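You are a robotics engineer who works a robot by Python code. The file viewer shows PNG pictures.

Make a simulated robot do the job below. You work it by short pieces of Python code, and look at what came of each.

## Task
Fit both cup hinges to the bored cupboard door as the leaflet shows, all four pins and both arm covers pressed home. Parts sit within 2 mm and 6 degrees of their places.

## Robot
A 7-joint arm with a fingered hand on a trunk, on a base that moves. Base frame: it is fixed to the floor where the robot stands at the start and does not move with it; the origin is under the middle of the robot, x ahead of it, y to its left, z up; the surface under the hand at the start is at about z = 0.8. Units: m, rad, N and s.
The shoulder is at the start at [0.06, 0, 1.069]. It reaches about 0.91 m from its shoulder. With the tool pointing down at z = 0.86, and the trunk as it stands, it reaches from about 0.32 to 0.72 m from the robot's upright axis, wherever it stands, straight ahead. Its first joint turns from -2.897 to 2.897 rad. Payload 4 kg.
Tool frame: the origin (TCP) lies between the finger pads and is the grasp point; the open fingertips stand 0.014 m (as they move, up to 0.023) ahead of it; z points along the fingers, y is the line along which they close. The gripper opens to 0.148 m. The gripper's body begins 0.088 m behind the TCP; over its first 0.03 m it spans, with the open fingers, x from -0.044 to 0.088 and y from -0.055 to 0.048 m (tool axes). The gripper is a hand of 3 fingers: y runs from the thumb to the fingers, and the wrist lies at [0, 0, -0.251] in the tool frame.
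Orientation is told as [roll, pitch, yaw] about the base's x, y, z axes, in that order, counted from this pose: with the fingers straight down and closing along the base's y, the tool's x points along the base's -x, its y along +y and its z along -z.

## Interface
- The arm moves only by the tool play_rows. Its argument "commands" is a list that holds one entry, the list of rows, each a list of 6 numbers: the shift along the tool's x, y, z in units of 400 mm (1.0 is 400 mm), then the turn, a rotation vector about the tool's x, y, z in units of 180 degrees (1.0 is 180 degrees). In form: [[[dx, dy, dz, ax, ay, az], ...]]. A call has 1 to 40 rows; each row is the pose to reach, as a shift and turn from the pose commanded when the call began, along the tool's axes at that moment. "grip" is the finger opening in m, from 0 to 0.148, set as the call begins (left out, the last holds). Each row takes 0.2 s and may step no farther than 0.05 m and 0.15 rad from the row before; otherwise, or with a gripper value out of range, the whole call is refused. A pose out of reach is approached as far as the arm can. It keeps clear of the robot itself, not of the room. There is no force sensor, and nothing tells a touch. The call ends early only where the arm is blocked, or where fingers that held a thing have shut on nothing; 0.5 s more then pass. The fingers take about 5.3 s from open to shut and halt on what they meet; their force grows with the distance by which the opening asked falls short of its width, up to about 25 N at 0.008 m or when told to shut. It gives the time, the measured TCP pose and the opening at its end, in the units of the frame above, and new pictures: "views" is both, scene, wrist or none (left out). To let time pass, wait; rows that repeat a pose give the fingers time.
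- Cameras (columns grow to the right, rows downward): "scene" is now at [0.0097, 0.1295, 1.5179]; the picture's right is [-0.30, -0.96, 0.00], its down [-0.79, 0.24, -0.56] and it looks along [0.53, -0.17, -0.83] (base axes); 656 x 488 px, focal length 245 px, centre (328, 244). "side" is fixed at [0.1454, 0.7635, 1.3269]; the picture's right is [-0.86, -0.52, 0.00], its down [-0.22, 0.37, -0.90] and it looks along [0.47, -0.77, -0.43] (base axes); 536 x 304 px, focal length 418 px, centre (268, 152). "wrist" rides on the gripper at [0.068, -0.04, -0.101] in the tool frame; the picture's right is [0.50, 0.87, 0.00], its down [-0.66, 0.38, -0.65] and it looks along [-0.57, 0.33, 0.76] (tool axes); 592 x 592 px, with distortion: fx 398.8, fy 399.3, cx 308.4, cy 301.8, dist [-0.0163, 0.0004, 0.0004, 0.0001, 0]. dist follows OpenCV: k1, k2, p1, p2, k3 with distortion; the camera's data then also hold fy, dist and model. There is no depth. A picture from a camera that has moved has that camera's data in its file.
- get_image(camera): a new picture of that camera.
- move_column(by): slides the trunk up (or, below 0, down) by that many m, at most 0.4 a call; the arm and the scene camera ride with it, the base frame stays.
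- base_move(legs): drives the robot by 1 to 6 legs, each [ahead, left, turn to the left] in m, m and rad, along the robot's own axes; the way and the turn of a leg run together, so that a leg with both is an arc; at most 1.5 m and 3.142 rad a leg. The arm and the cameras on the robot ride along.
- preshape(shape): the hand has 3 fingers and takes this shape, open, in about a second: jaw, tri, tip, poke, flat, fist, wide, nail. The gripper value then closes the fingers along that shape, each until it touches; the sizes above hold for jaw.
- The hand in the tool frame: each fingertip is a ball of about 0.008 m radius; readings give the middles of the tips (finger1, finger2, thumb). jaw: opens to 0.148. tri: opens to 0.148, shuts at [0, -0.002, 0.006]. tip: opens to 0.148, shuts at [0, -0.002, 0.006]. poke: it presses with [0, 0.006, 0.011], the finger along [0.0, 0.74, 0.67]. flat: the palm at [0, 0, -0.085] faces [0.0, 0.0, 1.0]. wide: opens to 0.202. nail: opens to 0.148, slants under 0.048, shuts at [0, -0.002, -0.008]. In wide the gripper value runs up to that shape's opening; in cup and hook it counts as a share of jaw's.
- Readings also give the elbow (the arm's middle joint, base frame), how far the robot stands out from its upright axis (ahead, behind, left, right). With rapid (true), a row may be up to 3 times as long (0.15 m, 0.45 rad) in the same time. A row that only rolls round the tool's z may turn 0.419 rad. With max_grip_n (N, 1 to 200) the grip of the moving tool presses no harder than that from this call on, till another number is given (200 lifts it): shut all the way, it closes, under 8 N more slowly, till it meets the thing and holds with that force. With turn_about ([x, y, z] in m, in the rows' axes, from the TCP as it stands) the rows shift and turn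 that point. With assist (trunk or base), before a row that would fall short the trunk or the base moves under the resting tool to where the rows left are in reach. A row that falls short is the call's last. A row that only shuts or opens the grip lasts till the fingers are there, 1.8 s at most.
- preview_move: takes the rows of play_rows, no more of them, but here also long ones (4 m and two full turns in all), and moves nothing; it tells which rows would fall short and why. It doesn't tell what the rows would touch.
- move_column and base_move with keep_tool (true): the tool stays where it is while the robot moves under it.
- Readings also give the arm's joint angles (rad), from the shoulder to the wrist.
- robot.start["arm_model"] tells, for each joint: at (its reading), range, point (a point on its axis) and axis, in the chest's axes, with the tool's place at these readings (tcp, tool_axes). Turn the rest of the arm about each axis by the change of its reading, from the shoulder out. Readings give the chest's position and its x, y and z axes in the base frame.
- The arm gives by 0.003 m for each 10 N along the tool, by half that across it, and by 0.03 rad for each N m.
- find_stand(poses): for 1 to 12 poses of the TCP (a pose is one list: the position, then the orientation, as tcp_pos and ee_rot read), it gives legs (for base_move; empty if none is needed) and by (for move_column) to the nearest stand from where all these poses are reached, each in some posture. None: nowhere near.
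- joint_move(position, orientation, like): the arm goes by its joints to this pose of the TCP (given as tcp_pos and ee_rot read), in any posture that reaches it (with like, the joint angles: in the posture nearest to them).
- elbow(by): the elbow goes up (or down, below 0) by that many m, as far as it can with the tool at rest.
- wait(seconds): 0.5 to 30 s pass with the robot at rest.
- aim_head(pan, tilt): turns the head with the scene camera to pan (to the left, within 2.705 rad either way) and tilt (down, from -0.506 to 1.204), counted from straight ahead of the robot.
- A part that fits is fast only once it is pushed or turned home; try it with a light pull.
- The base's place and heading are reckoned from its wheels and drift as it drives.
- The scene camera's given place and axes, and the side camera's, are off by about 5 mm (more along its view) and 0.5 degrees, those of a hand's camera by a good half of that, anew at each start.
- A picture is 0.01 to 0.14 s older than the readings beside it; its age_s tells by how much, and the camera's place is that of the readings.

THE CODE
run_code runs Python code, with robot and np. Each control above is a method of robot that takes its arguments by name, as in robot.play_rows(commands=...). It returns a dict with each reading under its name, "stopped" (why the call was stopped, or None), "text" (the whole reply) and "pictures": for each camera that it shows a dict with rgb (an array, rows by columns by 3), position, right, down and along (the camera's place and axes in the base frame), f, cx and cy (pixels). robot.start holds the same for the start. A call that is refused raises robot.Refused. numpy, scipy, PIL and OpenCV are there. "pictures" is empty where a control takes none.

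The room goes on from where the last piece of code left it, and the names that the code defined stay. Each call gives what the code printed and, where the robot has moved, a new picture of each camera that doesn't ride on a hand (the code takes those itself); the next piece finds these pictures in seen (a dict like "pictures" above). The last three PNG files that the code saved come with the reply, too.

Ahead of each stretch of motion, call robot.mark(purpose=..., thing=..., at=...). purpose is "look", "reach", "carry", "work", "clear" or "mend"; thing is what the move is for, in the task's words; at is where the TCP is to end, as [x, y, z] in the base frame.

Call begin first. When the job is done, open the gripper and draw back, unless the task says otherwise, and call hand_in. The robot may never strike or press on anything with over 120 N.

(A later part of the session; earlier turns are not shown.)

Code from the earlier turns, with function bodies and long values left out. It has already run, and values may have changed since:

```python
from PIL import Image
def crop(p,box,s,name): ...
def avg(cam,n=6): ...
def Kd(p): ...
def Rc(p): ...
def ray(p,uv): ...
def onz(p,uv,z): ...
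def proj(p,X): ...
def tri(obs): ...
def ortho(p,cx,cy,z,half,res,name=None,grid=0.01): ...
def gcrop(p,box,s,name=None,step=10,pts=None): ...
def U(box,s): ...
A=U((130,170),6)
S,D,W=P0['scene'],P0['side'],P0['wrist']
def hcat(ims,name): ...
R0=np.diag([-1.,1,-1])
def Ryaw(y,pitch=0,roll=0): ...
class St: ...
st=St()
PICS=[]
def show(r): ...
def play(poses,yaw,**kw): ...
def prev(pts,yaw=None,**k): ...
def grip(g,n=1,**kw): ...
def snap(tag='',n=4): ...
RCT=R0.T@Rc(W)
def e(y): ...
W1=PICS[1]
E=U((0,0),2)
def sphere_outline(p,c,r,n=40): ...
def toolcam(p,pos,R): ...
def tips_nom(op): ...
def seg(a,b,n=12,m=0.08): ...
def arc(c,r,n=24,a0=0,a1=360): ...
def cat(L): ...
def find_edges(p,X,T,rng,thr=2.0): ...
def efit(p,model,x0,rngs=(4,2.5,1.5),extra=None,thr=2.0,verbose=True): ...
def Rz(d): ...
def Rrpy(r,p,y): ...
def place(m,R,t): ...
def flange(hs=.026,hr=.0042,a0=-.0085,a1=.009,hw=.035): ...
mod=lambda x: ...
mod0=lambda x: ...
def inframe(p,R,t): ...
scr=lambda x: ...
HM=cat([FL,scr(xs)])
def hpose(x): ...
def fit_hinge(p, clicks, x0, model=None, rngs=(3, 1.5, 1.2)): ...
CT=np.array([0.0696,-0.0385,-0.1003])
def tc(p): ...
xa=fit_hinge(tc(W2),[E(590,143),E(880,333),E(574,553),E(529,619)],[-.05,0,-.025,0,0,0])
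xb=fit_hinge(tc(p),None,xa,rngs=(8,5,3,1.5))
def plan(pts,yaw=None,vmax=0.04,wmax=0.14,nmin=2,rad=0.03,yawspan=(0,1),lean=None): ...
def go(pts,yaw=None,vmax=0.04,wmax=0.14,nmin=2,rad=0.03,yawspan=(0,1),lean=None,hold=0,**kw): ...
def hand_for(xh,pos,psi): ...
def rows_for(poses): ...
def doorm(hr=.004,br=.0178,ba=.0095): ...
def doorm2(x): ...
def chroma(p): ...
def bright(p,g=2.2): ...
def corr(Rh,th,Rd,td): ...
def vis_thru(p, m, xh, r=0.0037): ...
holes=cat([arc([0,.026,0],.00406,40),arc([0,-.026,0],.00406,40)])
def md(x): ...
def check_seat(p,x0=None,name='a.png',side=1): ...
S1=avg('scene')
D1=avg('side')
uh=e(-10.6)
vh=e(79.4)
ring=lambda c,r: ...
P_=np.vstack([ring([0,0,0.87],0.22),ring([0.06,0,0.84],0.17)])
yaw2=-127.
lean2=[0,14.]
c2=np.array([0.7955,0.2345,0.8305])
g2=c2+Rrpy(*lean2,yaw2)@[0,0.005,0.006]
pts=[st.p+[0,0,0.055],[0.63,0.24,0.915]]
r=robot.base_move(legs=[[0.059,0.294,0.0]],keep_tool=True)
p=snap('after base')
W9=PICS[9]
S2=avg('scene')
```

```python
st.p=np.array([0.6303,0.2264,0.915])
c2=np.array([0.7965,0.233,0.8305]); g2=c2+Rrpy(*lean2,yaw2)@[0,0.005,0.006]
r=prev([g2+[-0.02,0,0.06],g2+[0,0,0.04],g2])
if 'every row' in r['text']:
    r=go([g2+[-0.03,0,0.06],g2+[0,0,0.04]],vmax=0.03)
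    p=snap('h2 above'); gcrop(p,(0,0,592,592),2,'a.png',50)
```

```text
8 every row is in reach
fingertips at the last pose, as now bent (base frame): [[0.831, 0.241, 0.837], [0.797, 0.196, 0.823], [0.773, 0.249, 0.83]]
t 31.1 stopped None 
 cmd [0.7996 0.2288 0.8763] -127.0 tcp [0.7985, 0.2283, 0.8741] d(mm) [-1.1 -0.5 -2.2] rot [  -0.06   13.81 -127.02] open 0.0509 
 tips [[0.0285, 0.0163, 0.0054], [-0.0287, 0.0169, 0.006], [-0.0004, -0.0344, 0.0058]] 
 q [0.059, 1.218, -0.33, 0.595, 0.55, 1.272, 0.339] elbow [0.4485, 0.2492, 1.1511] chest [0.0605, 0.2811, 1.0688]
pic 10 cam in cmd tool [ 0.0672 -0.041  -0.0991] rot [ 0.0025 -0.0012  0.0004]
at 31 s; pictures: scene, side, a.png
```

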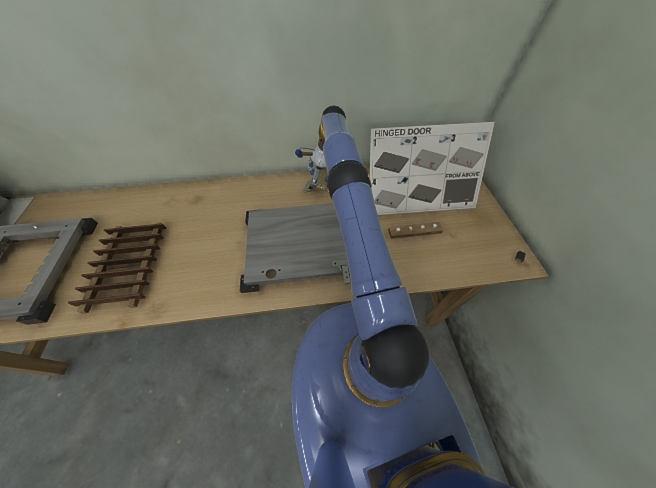

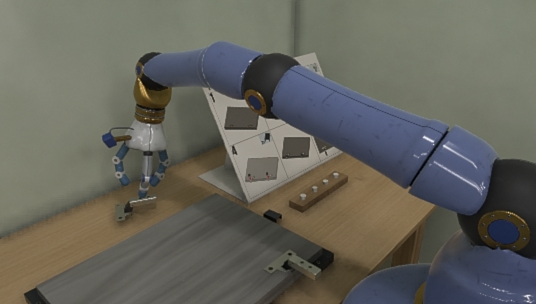

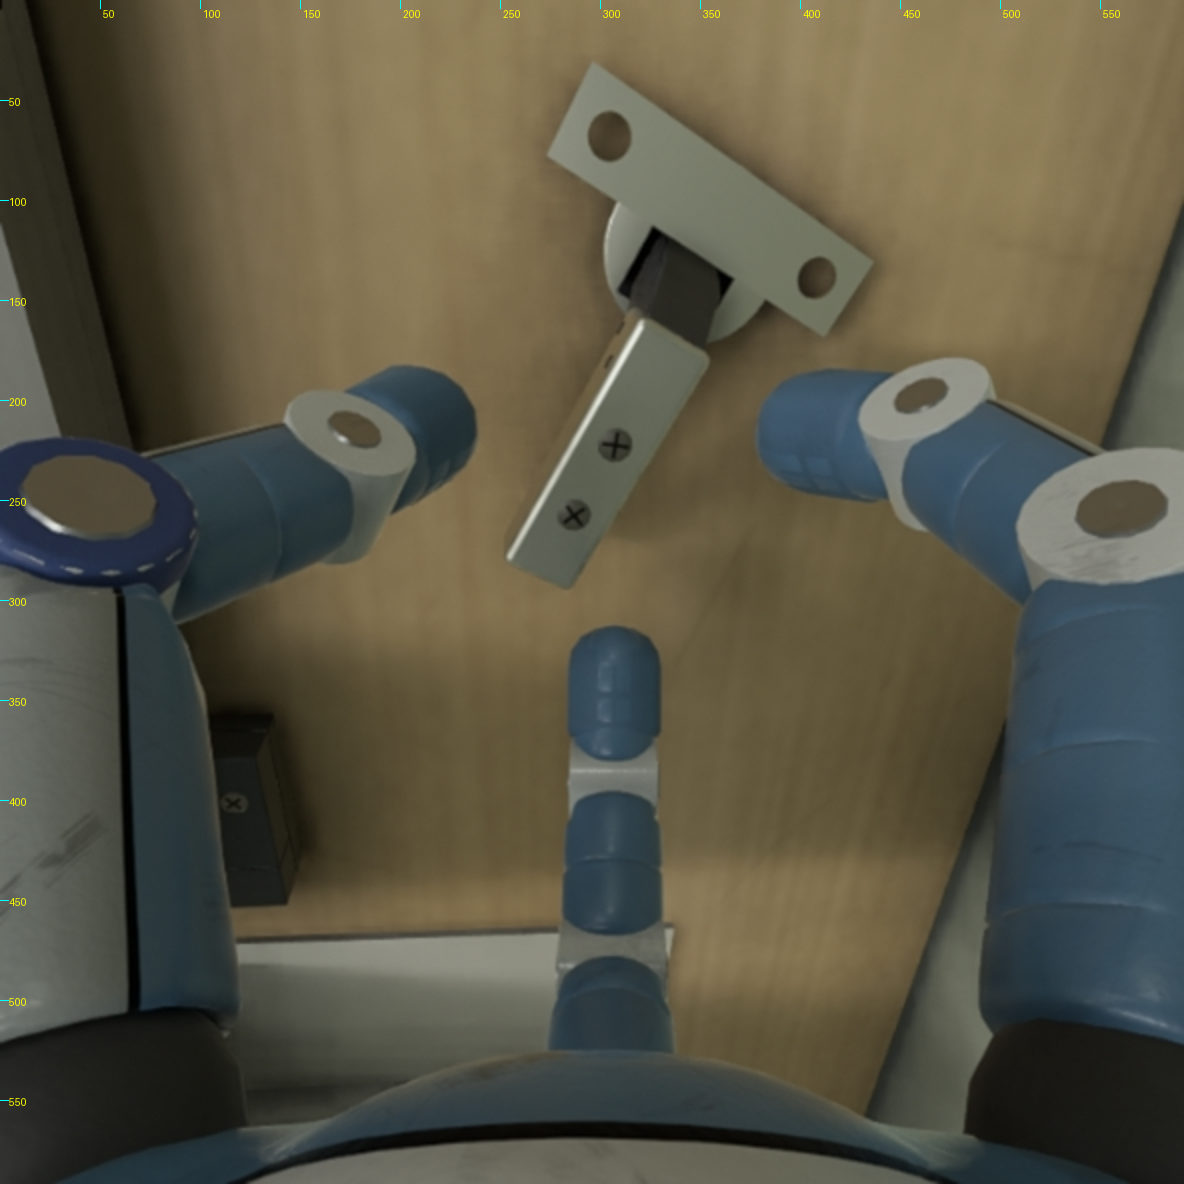

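```python
W10=PICS[10]
cl=[E(609,136),E(817,277),E(615,444),E(574,515)]
xw=fit_hinge(W10,cl,[0.82,0.27,0.81,-127,0,0]); print(xw)
xt=fit_hinge(tc(W10),cl,[-.04,0,-.07,0,0,-14]); print(xt)
for x in (xa,xb):
    Rh,th=hpose(x); print('arm mid in hand',Rh@[0.0466,0,0.0173]+th)
x1t=fit_hinge(tc(W1),[E(593,87),E(818,231),E(593,416),E(557,479)],[-.04,0,-.07,0,0,0]); Rh,th=hpose(x1t); print('h1 before closing',Rh@[0.0466,0,0.0173]+th+[0,0,0.0459])
Rh,th=hpose(xt); m=Rh@[0.0466,0,0.0173]+th; print('now',m)
RH=st.R@R0.T
print(st.p+RH@(m-[0.0,-0.0055,-0.0075]),g2)
```

```text
fit n 166 / 166 med|r| 0.094 extra []
[   0.8322    0.2735    0.8109 -128.1406   -0.0962   -0.4701]
  fit n 166 / 166 med|r| 0.095 extra []
[ -0.0405   0.0021  -0.0756  -1.1889   0.3353 -14.3726]
arm mid in hand [ 0.0002 -0.0051 -0.0085]
arm mid in hand [ 0.0003 -0.0058 -0.0086]
  fit n 164 / 166 med|r| 0.014 extra []
h1 before closing [-0.0009 -0.0039 -0.0086]
now [ 0.0004  0.0011 -0.0473]
[0.8105 0.2322 0.8376] [0.7996 0.2288 0.8363]
at 31 s; pictures: none, as the robot has not moved
```

```python
m=Rh@[0.050,0,0.0173]+th
cw=st.p+RH@m; yaw2=-128.1
g2=cw-Rrpy(0,14,yaw2)@[0,-0.0048,-0.0080]; print(g2)
pts=[g2+[0,0,0.02],g2]
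r=prev(pts,yaw2,vmax=0.012)
if 'every row' in r['text']:
    r=go(pts,yaw2,vmax=0.012,grip=0.045)
    p=snap('h2 pre')
    Rp=(st.R@R0.T).T@RH; x0=[*((st.R@R0.T).T@(W10['cp']+RH@th-st.p)),0,0.3,-14.3]
    xt2=fit_hinge(tc(p),None,x0,rngs=(10,6,3,1.5)); print(xt2,hpose(xt2)[0]@[0.050,0,0.0173]+xt2[:3])
    gcrop(p,(0,0,592,592),2,'a.png',50,proj(tc(p),place(HM,*hpose(xt2))[0]))
```

```text
[0.8077 0.2298 0.8382]
6 every row is in reach
fingertips at the last pose, as now bent (base frame): [[0.839, 0.241, 0.839], [0.804, 0.197, 0.825], [0.782, 0.251, 0.832]]
t 32.5 stopped None 
 cmd [0.8077 0.2298 0.8382] -128.1 tcp [0.8071, 0.2284, 0.8367] d(mm) [-0.6 -1.4 -1.5] rot [  -0.23   13.87 -128.23] open 0.0455 
 tips [[0.0256, 0.015, 0.0051], [-0.0267, 0.0148, 0.0055], [0.0002, -0.0306, 0.0058]] 
 q [0.079, 1.34, -0.325, 0.456, 0.55, 1.274, 0.384] elbow [0.4533, 0.2427, 1.1097] chest [0.0606, 0.281, 1.0688]
pic 11 cam in cmd tool [ 0.0661 -0.0399 -0.0994] rot [ 0.0034 -0.0049  0.0012]
  fit n 164 / 166 med|r| 0.102 extra []
[ -0.0437  -0.0064  -0.0372  -0.1393   0.1892 -14.2822] [ 0.0005 -0.0066 -0.0081]
at 33 s; pictures: scene, side, a.png
```

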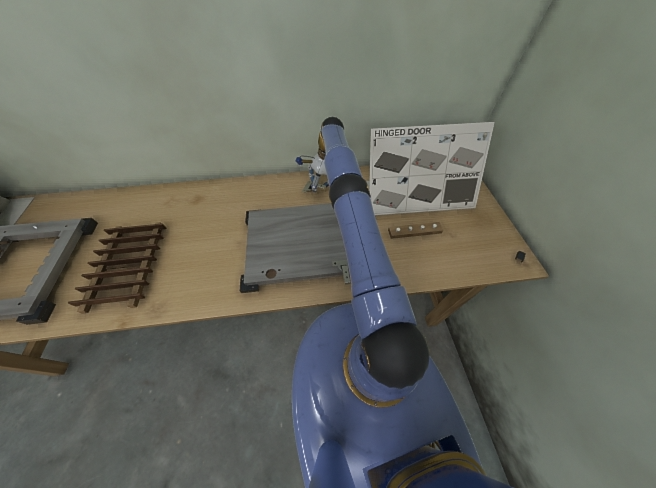

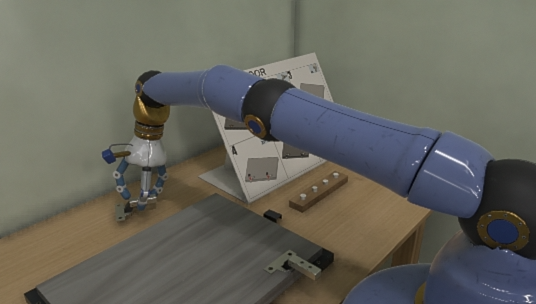

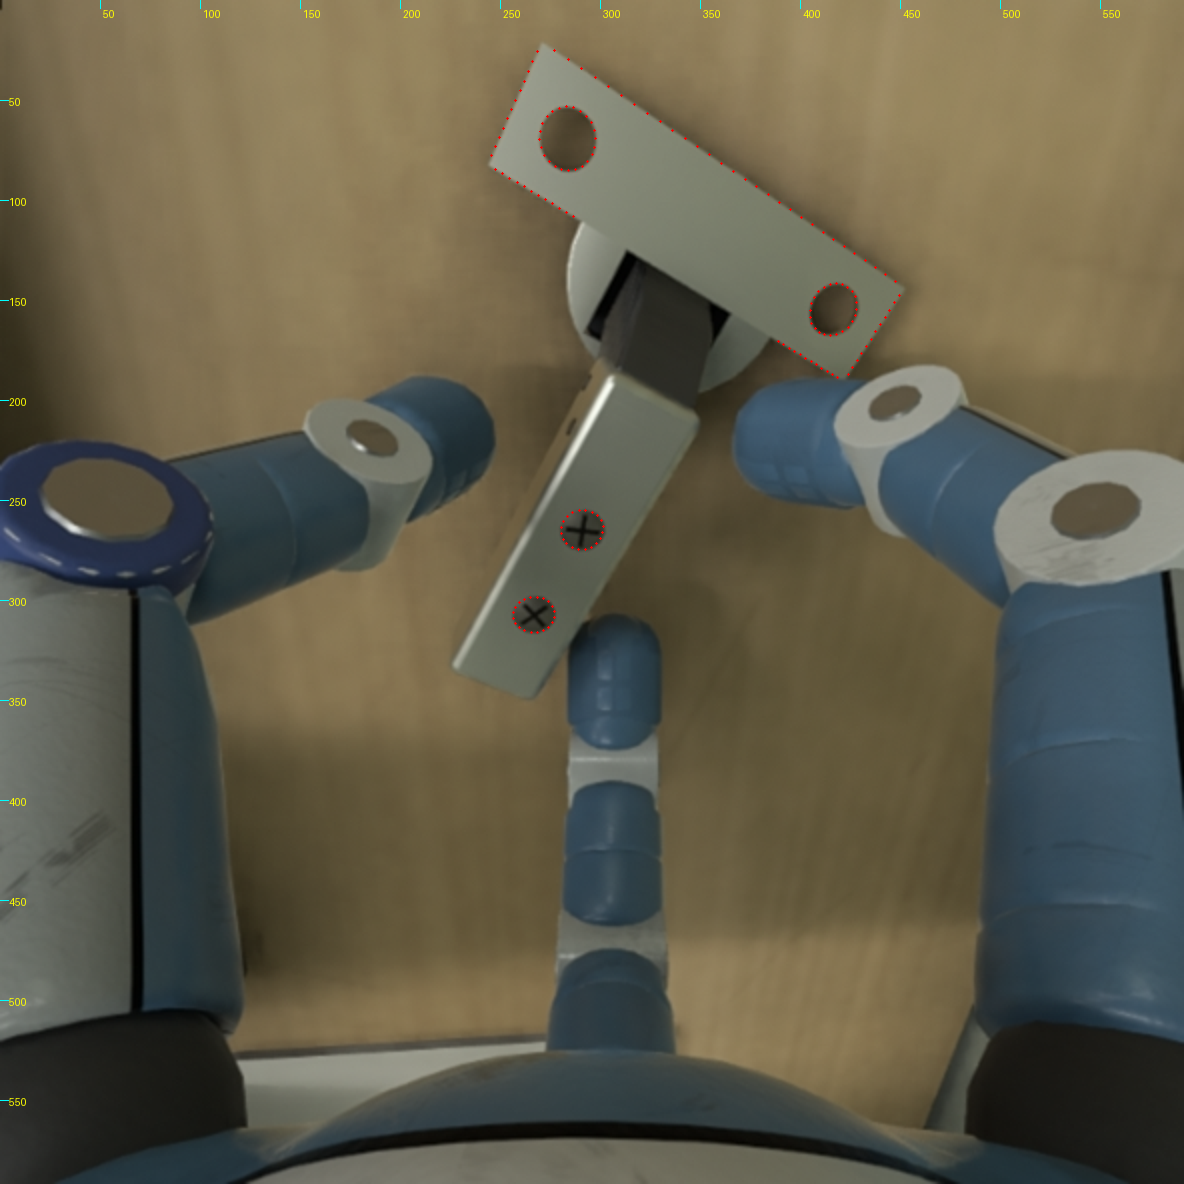

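```python
r=play([(st.p+[0,0,-0.001]-0.001*e(yaw2+90),st.R)]*6,st.yaw,grip=0.017)
p=snap('h2 gripped'); gcrop(p,(0,0,592,592),2,'a.png',50)
```

```text
t 34.2 stopped None 
 cmd [0.8069 0.2304 0.8372] -128.1 tcp [0.8088, 0.2306, 0.835] d(mm) [ 1.9  0.2 -2.2] rot [  -0.06   13.75 -128.11] open 0.0226 
 tips [[0.006, 0.0079, 0.0006], [-0.0063, 0.0072, 0.0012], [0.0, -0.0195, 0.0049]] 
 q [0.073, 1.333, -0.323, 0.478, 0.552, 1.26, 0.379] elbow [0.4502, 0.2446, 1.1185] chest [0.0606, 0.281, 1.0688]
pic 12 cam in cmd tool [ 0.0674 -0.039  -0.0993] rot [ 0.0015 -0.0054 -0.0004]
at 34 s; pictures: scene, side, a.png
```

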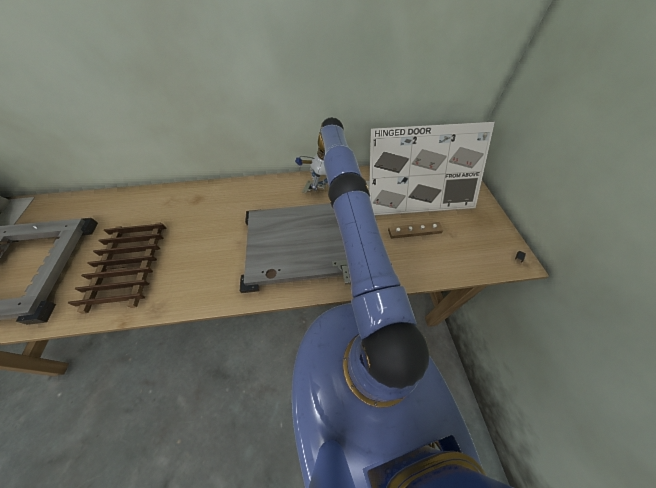

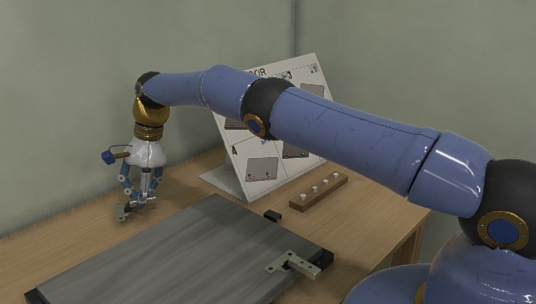

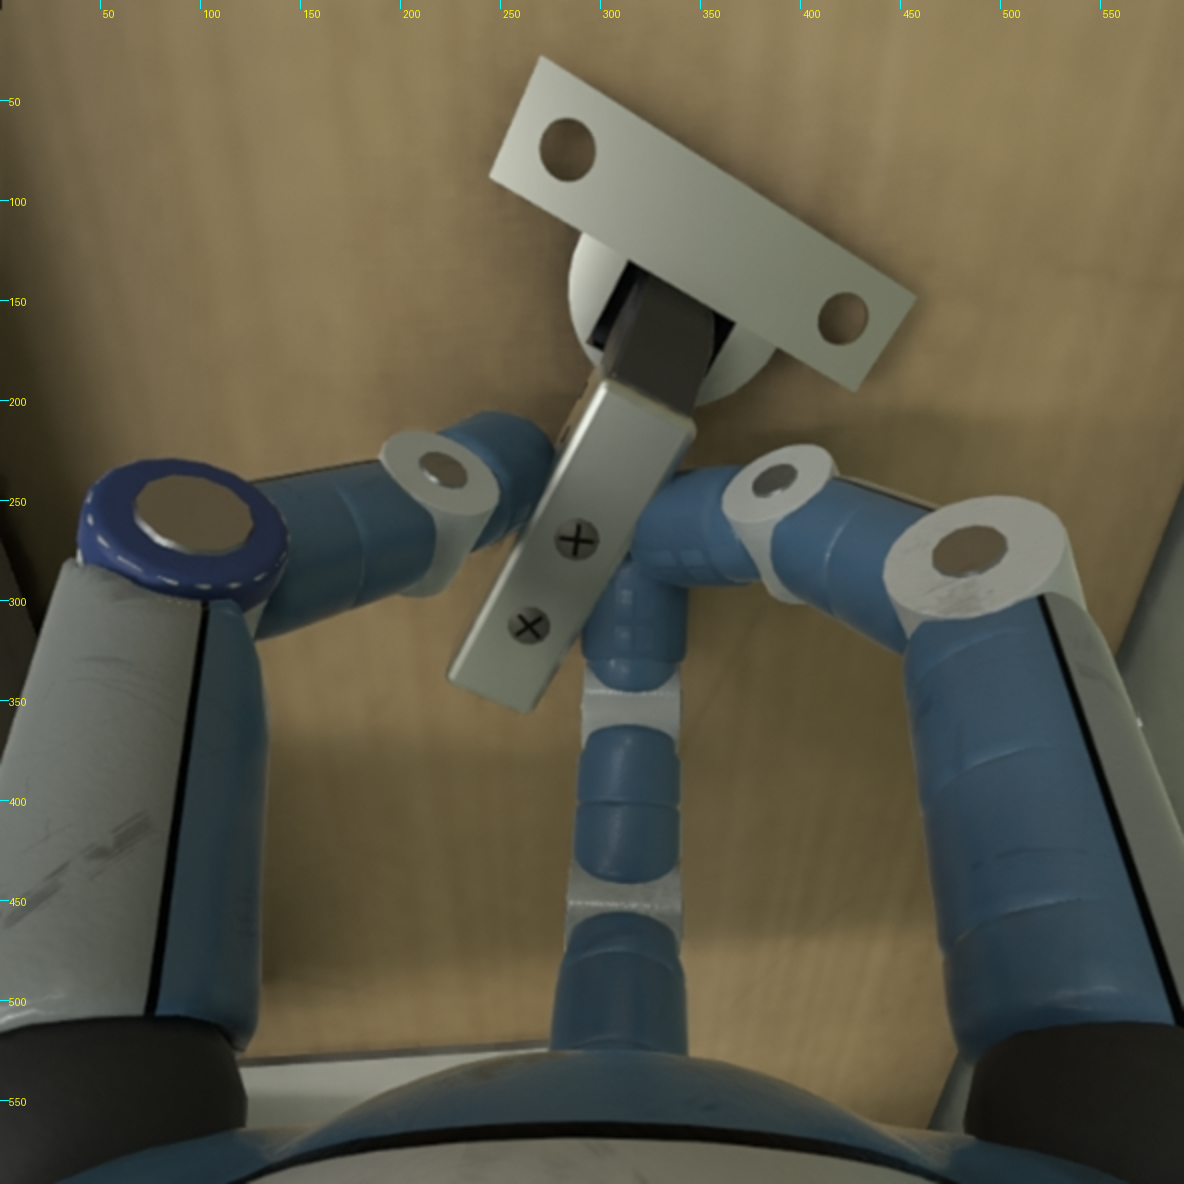

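```python
CL=[E(567,149),E(843,318),E(577,539),E(529,625)]
xb2=fit_hinge(tc(PICS[12]),CL,xt2); print(xb2)
DL=np.array([0.4755,0.481,0.833]); psi=-190.6
tp,ty,tl=hand_for(xb2,DL+[0,0,0.04]+0.016*e(psi),psi); print(tp,ty,tl)
pts=[st.p+[-0.006,0,0.08],tp+[0.05,-0.035,0.012],tp]
robot.mark(purpose='carry',thing='second cup hinge',at=hand_for(xb2,DL,psi)[0].tolist())
r=prev(pts,ty,lean=tl,yawspan=(0.1,1),vmax=0.028)
if 'every row' in r['text']:
    r=go(pts,ty,lean=tl,yawspan=(0.1,1),vmax=0.028)
    p=snap('h2 over bore')
    xc=fit_hinge(tc(p),None,xb2,rngs=(10,6,3,1.5)); print(xc)
    gcrop(p,(0,0,592,592),2,'a.png',50,np.vstack([proj(tc(p),place(HM,*hpose(xc))[0]),proj(p,place(doorm(),Rz(psi),DL)[0])]))
```

```text
fit n 164 / 166 med|r| 0.1 extra []
[ -0.0433  -0.0059  -0.0346   0.5281   4.6407 -14.6642]
[0.4086 0.4861 0.895 ] -192.35655310148442 [-4.9333 14.5702]
22 every row is in reach
fingertips at the last pose, as now bent (base frame): [[0.413, 0.477, 0.895], [0.402, 0.48, 0.892], [0.414, 0.505, 0.891]]
t 39.1 stopped None 
 cmd [0.4086 0.4861 0.895 ] -192.36 tcp [0.411, 0.4861, 0.8945] d(mm) [ 2.4  0.  -0.5] rot [ -4.7   14.09 167.82] open 0.0216 
 tips [[0.008, 0.0057, 0.0024], [-0.0074, 0.0059, 0.0026], [0.0007, -0.0202, 0.0062]] 
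 q [-1.616, 0.311, -0.977, 2.4, 0.335, 0.358, 2.159] elbow [0.1435, 0.4033, 1.3817] chest [0.0605, 0.281, 1.0684]
pic 13 cam in cmd tool [ 0.0682 -0.0393 -0.1005] rot [-0.0009 -0.0063 -0.001 ]
  fit n 166 / 166 med|r| 0.101 extra []
[ -0.042   -0.0068  -0.037   -0.2549   4.3615 -16.6931]
at 39 s; pictures: scene, side, a.png
```

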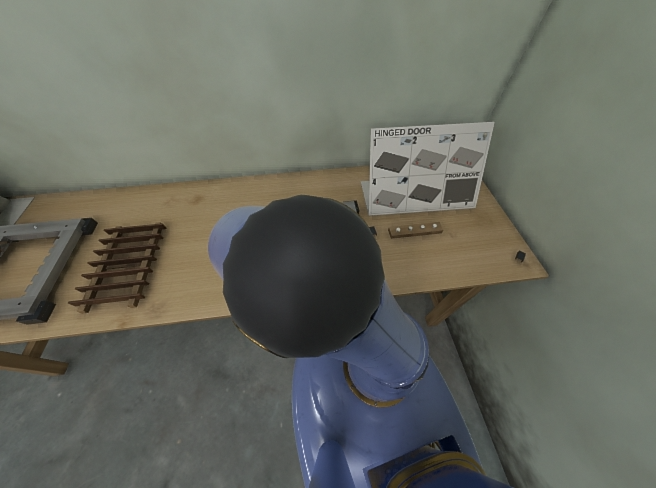

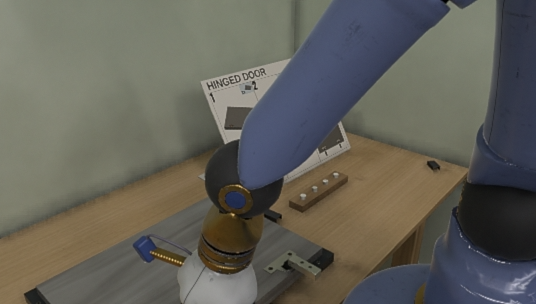

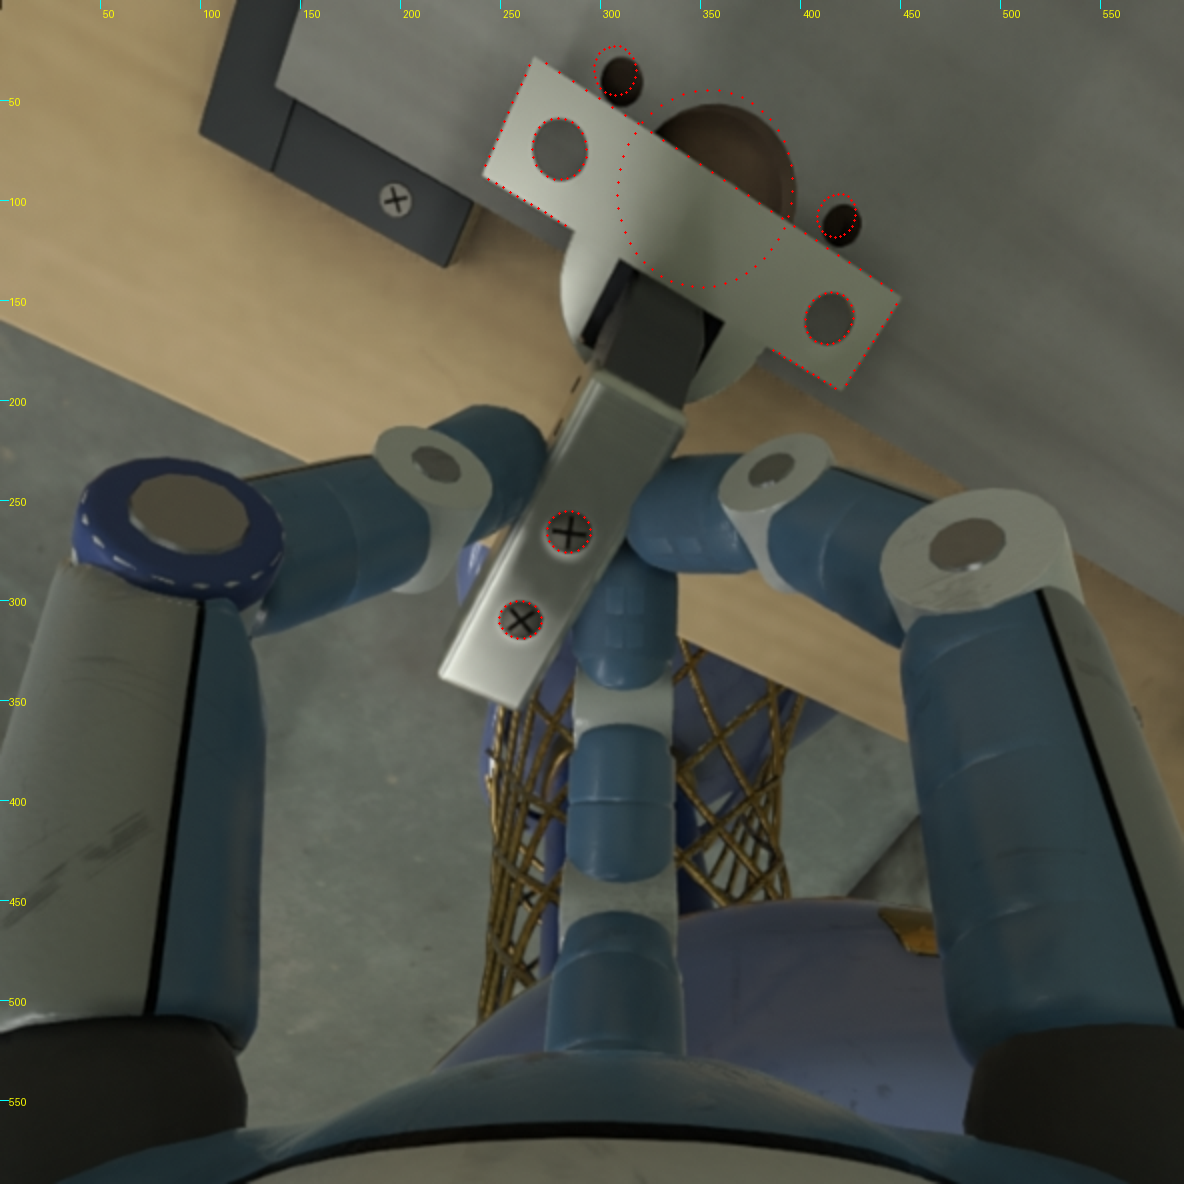

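```python
W13=PICS[13]
CL=[E(560,149),E(829,318),E(569,532),E(521,620)]
xh=fit_hinge(W13,CL,[*DL,psi,0,0]); print(xh)
h=(onz(W13,E(621,81),0.833)+onz(W13,E(842,225),0.833))/2
c=Rz(psi).T@(onz(W13,E(275,86),0.833)-h); print(c)
def doorm3(x):
    hr,br,ba,ea,eb=x[4:9]
    return place(cat([arc([0,.026,0],hr,30),arc([0,-.026,0],hr,30),arc([ba,0,0],br,40,118,242),seg([ea,eb,0],[ea,-.03,0],24),seg([ea,.05,0],[ea,.06,0],4),seg([ea,eb,0],[.018,eb,0],12)]),Rz(x[3]),x[:3])
xdL,q=efit(W13,doorm3,[*h,psi,.00406,.0173,.0095,c[0],c[1]],(4,2.5,1.5)); print(xdL[:4],xdL[4:]*1000)
gcrop(W13,(90,0,542,260),3,'a.png',50,proj(W13,doorm3(xdL)[0]))
tp,ty,tl=corr(*hpose(xh),Rz(xdL[3]),xdL[:3]+[0,0,0.017]); print(tp,ty,tl)
r=prev([tp+[0,0,0.008],tp,tp-[0,0,0.017]],ty,lean=tl,vmax=0.01,yawspan=(0,.6))
```

```text
fit n 166 / 166 med|r| 0.102 extra []
[   0.4573    0.4862    0.8703 -191.1127   -0.4041   -2.4355]
[ 0.032  -0.0829  0.    ]
  fit n 140 / 140 med|r| 0.088 extra []
[   0.4742    0.4793    0.8331 -190.6296] [  4.0562  17.3072   9.4198  32.0046 -83.0879]
[0.4245 0.4792 0.8728] -191.76492273592928 [-4.566  17.0136]
8 every row is in reach
fingertips at the last pose, as now bent (base frame): [[0.432, 0.471, 0.855], [0.418, 0.474, 0.851], [0.431, 0.5, 0.851]]
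at 39 s; pictures: scene, side, a.png
```

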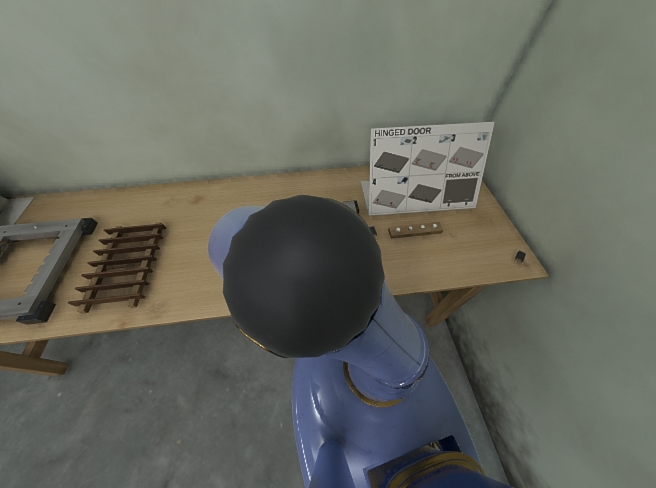

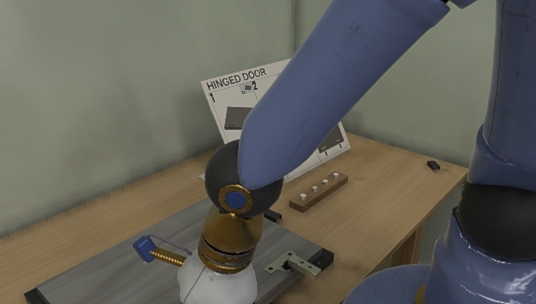

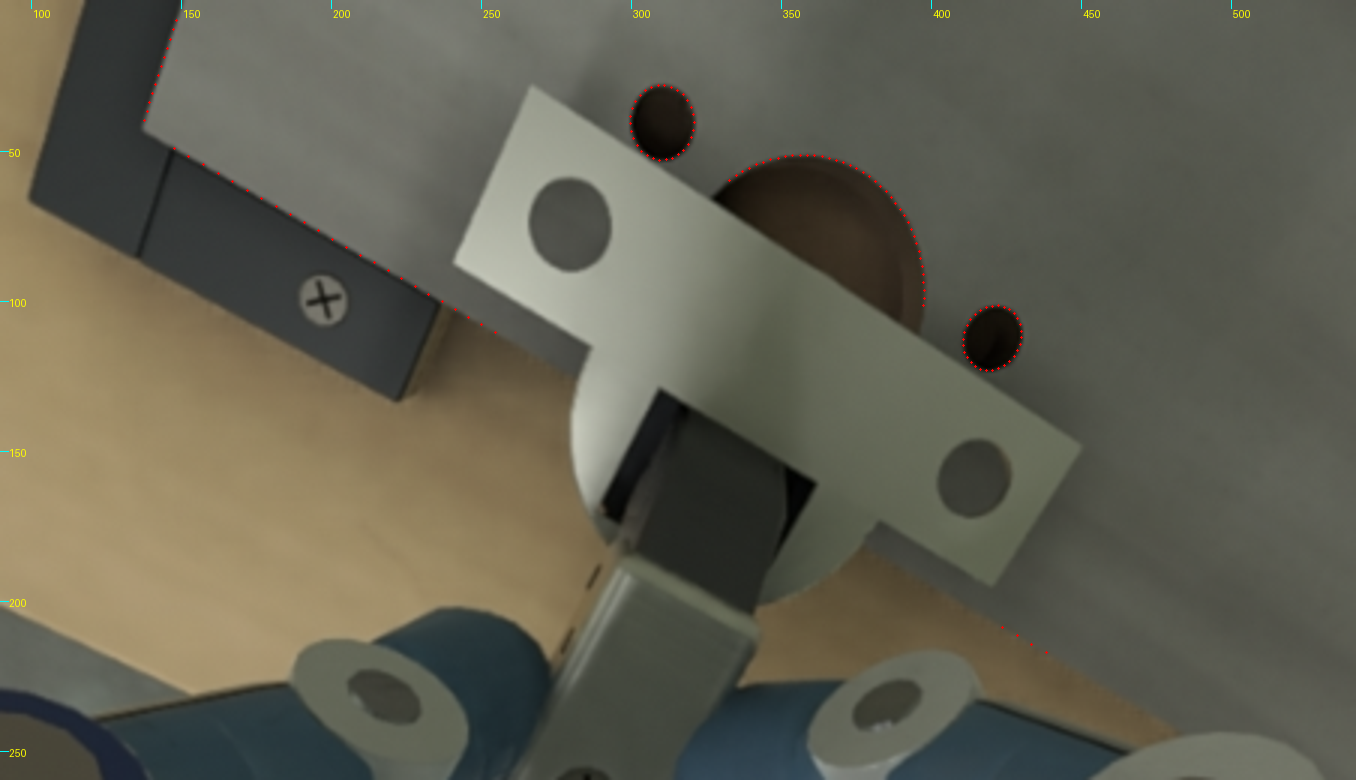

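```python
r=go([tp+[0,0,0.008],tp],ty,lean=tl,vmax=0.01)
p=snap('h2 low')
def low_check(p,xd0):
    xh=fit_hinge(p,CL,[*DL,psi,0,0],rngs=(8,5,3,1.5)); print('hinge',xh)
    for it in range(2):
        k=vis_thru(p,place(holes,Rz(xd0[3]),xd0[:3]),xh)
        dm=cat([(holes[0][k],holes[1][k]),seg([.032,-.083,0],[.032,-.02,0],30),seg([.032,-.0831,0],[.012,-.0831,0],14)])
        xd0,q=efit(p,lambda x:place(dm,Rz(x[3]),x[:3]),xd0[:4],(6,3,1.5) if it==0 else (2,1.5))
    print('door',xd0,'\ndoor - hinge (mm, hinge axes)',Rz(xd0[3]).T@(xd0[:3]-xh[:3])*1000,xd0[3]-xh[3])
    gcrop(bright(p,1.5),(70,0,490,260),3.5,'a.png',50,proj(p,place(dm,Rz(xd0[3]),xd0[:3])[0]))
    return xh,xd0
xh,xd1=low_check(p,xdL)
```

```text
t 40.8 stopped None 
 cmd [0.4245 0.4792 0.8728] -191.76 tcp [0.4257, 0.4787, 0.8712] d(mm) [ 1.2 -0.5 -1.6] rot [ -4.41  16.96 168.28] open 0.0216 
 tips [[0.008, 0.0057, 0.0024], [-0.0074, 0.0059, 0.0026], [0.0007, -0.0202, 0.0062]] 
 q [-1.466, 0.375, -0.841, 2.412, 0.414, 0.241, 2.065] elbow [0.1622, 0.4239, 1.3713] chest [0.0604, 0.2812, 1.0684]
pic 14 cam in cmd tool [ 0.067  -0.04   -0.1016] rot [-0.0021 -0.0011 -0.0023]
  fit n 166 / 166 med|r| 0.098 extra []
hinge [   0.4735    0.4799    0.851  -190.6065    0.0723    0.2602]
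  fit n 72 / 74 med|r| 0.035 extra []
  fit n 71 / 72 med|r| 0.029 extra []
door [   0.4742    0.4799    0.8339 -190.4867] 
door - hinge (mm, hinge axes) [ -0.6654  -0.1567 -17.0804] 0.11979571679907508
at 41 s; pictures: scene, side, a.png
```

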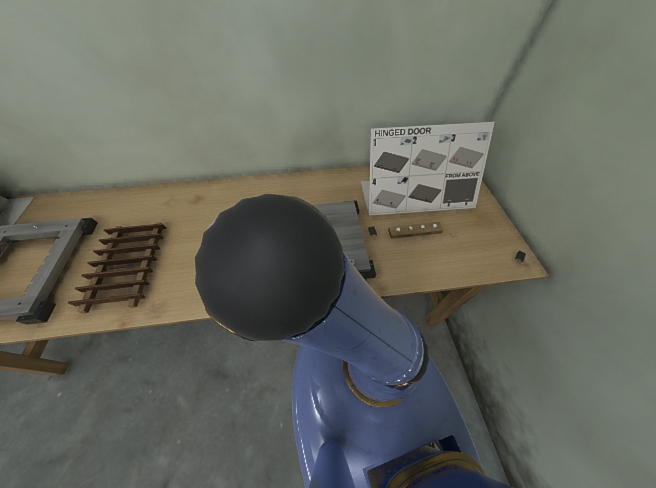

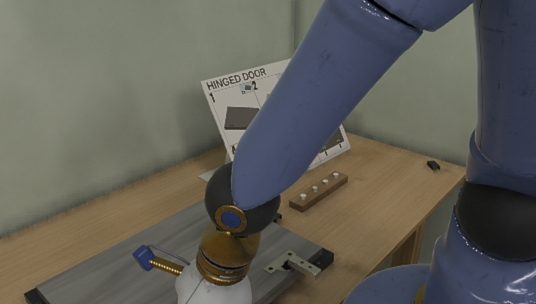

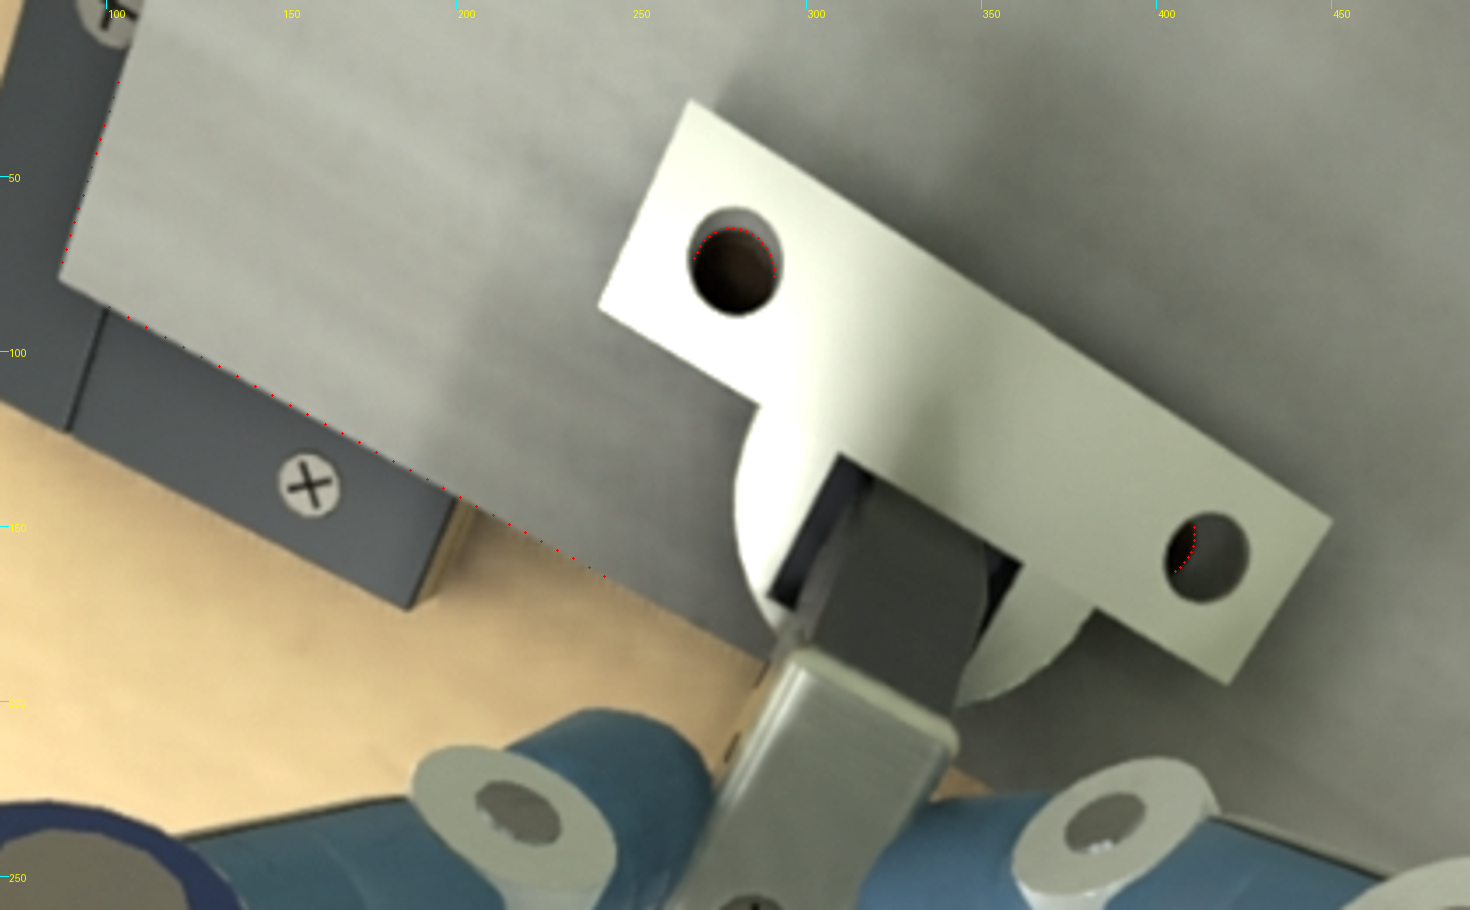

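```python
tp,ty,tl=corr(Rz(xh[3]),xh[:3],Rz(xd1[3]+0.2),xd1[:3]+[0,0,0.0012]); print(tp,ty,tl)
r=go([[tp[0],tp[1],st.p[2]-0.002],tp],ty,lean=tl,vmax=0.003,yawspan=(0,0.3))
p=snap('h2 in')
def check_seatL(p,name='a.png'):
    xh=fit_hinge(p,CL,[*DL,psi,0,0],rngs=(8,5,3,1.5)); print('hinge',xh)
    dm=cat([seg([.032,-.083,0],[.032,-.02,0],30),seg([.032,-.0831,0],[.012,-.0831,0],14)])
    def md(x): return place(dm,Rz(x[1]),[*(xh[:2]+0.0095*(e(xh[3])-e(x[1]))[:2]+x[2]*e(x[1])[:2]),x[0]])
    x,q=efit(p,md,[xh[2]-.0015,xh[3],0],(6,3,1.5)); print(x,'flange above door',xh[2]-x[0],'yaw diff',xh[3]-x[1])
    hf=inframe(bright(p,3),*hpose(xh))
    hcat([ortho(hf,0,.026,-0.0015,0.007,0.00003,grid=.002),ortho(hf,0,-.026,-0.0015,0.007,0.00003,grid=.002),Image.fromarray(p['rgb'])],name)
    return xh,x
xh,x=check_seatL(p)
print(fit_hinge(tc(p),None,xc,rngs=(8,5,3,1.5)))
```

```text
[0.4252 0.4789 0.8569] -191.44512701913024 [-4.566  17.0136]
t 42.7 stopped None 
 cmd [0.4252 0.4789 0.8569] -191.45 tcp [0.4236, 0.4784, 0.8573] d(mm) [-1.6 -0.5  0.4] rot [ -4.53  17.13 168.62] open 0.0225 
 tips [[0.008, 0.0057, 0.0024], [-0.0081, 0.0061, 0.003], [0.0007, -0.0202, 0.0062]] 
 q [-1.377, 0.4, -0.74, 2.423, 0.463, 0.185, 2.023] elbow [0.1725, 0.4295, 1.3676] chest [0.0597, 0.2812, 1.0677]
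pic 15 cam in cmd tool [ 0.065  -0.0395 -0.1042] rot [-0.0011  0.0019  0.0013]
  fit n 166 / 166 med|r| 0.096 extra []
hinge [   0.4726    0.4796    0.8453 -191.2132   -1.2221   10.7845]
  fit n 44 / 44 med|r| 0.135 extra []
[  59.6379 -261.5839  -19.3507] flange above door -58.79261794522863 yaw diff 70.37068886953918
  fit n 166 / 166 med|r| 0.099 extra []
[-0.0453 -0.0071 -0.0292 -0.1894  3.2466 -6.3476]
at 43 s; pictures: scene, side, a.png
```

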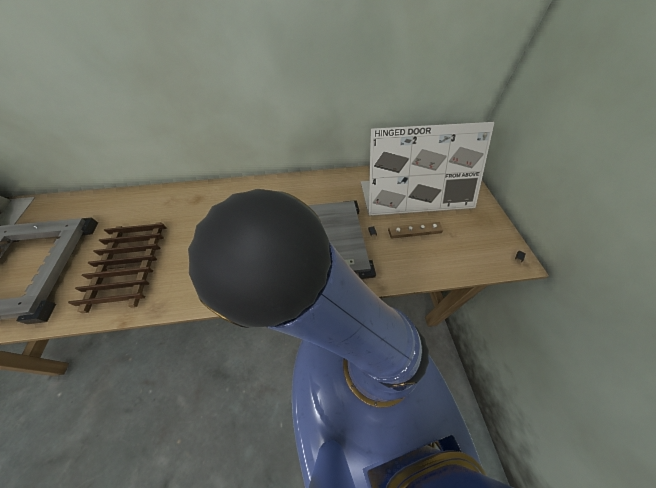

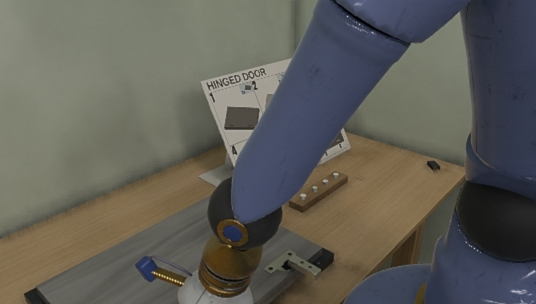

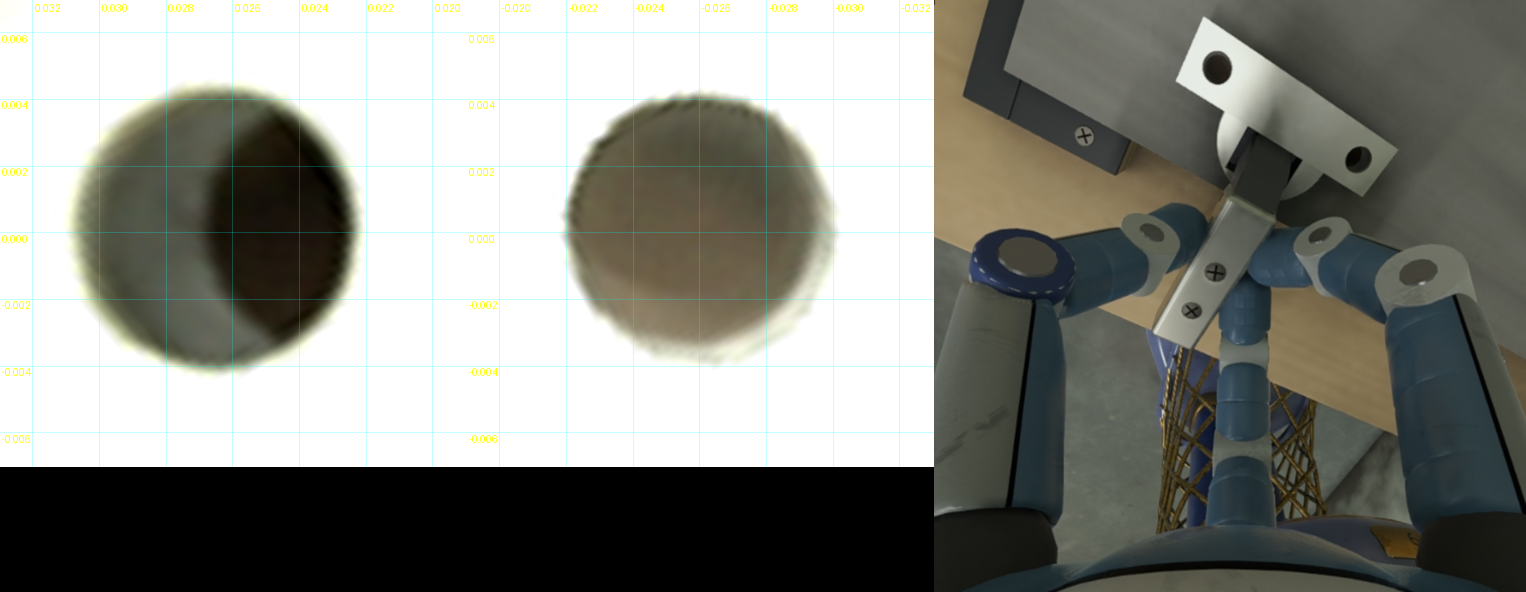

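```python
W15=PICS[15]
xh,xd2=low_check(W15,xd1+[0.001,0,0.002,0])
Rh,th=hpose(xh); Rd=Rz(xd2[3])
for nm,q in {'cup bottom centre':[.0095,0,-.0128],'far':[.0095-.017,0,-.0128],'near':[.0265,0,-.0128],'+b':[.0095,.017,-.0128],'-b':[.0095,-.017,-.0128]}.items():
    print(nm,Rd.T@(Rh@q+th-xd2[:3])*1000)
print('hand rel door before',Rz(xd1[3]).T@(PICS[14]['position']-xd1[:3])*1000,'after',Rd.T@(W15['position']-xd2[:3])*1000)
for i,xd_ in ((13,xdL),(14,xd1),(15,xd2)):
    p=PICS[i]; Rt=Rc(p)@RCT.T; tcp=p['position']-Rt@CT
    print(i,Rz(xd_[3]).T@(tcp-xd_[:3])*1000, Rz(psi).T@(p['cp']-DL)*1000)
```

```text
fit n 166 / 166 med|r| 0.096 extra []
hinge [   0.4726    0.4796    0.8453 -191.2132   -1.2221   10.7845]
  fit n 74 / 74 med|r| 0.067 extra []
  fit n 69 / 75 med|r| 0.092 extra []
door [   0.4738    0.4794    0.8342 -190.6021] 
door - hinge (mm, hinge axes) [ -1.1909  -0.0188 -11.1475] 0.6110941423820009
cup bottom centre [ 8.1252 -0.3282 -3.2011]
far [-8.5736 -0.1501 -0.0202]
near [24.824  -0.5063 -6.3821]
+b [ 8.2387 16.6677 -3.5573]
-b [  8.0118 -17.3241  -2.8449]
hand rel door before [ 14.4943 -21.1859 158.3927] after [ 16.3732 -21.2792 144.0269]
13 [67.7541  4.8474 62.1077] [66.7151  7.3012 62.0017]
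14 [51.6283  8.7659 39.6052] [49.7791 11.1835 39.7782]
15 [53.0592  8.5955 25.081 ] [49.0589 11.2934 23.8978]
at 43 s; pictures: a.png
```

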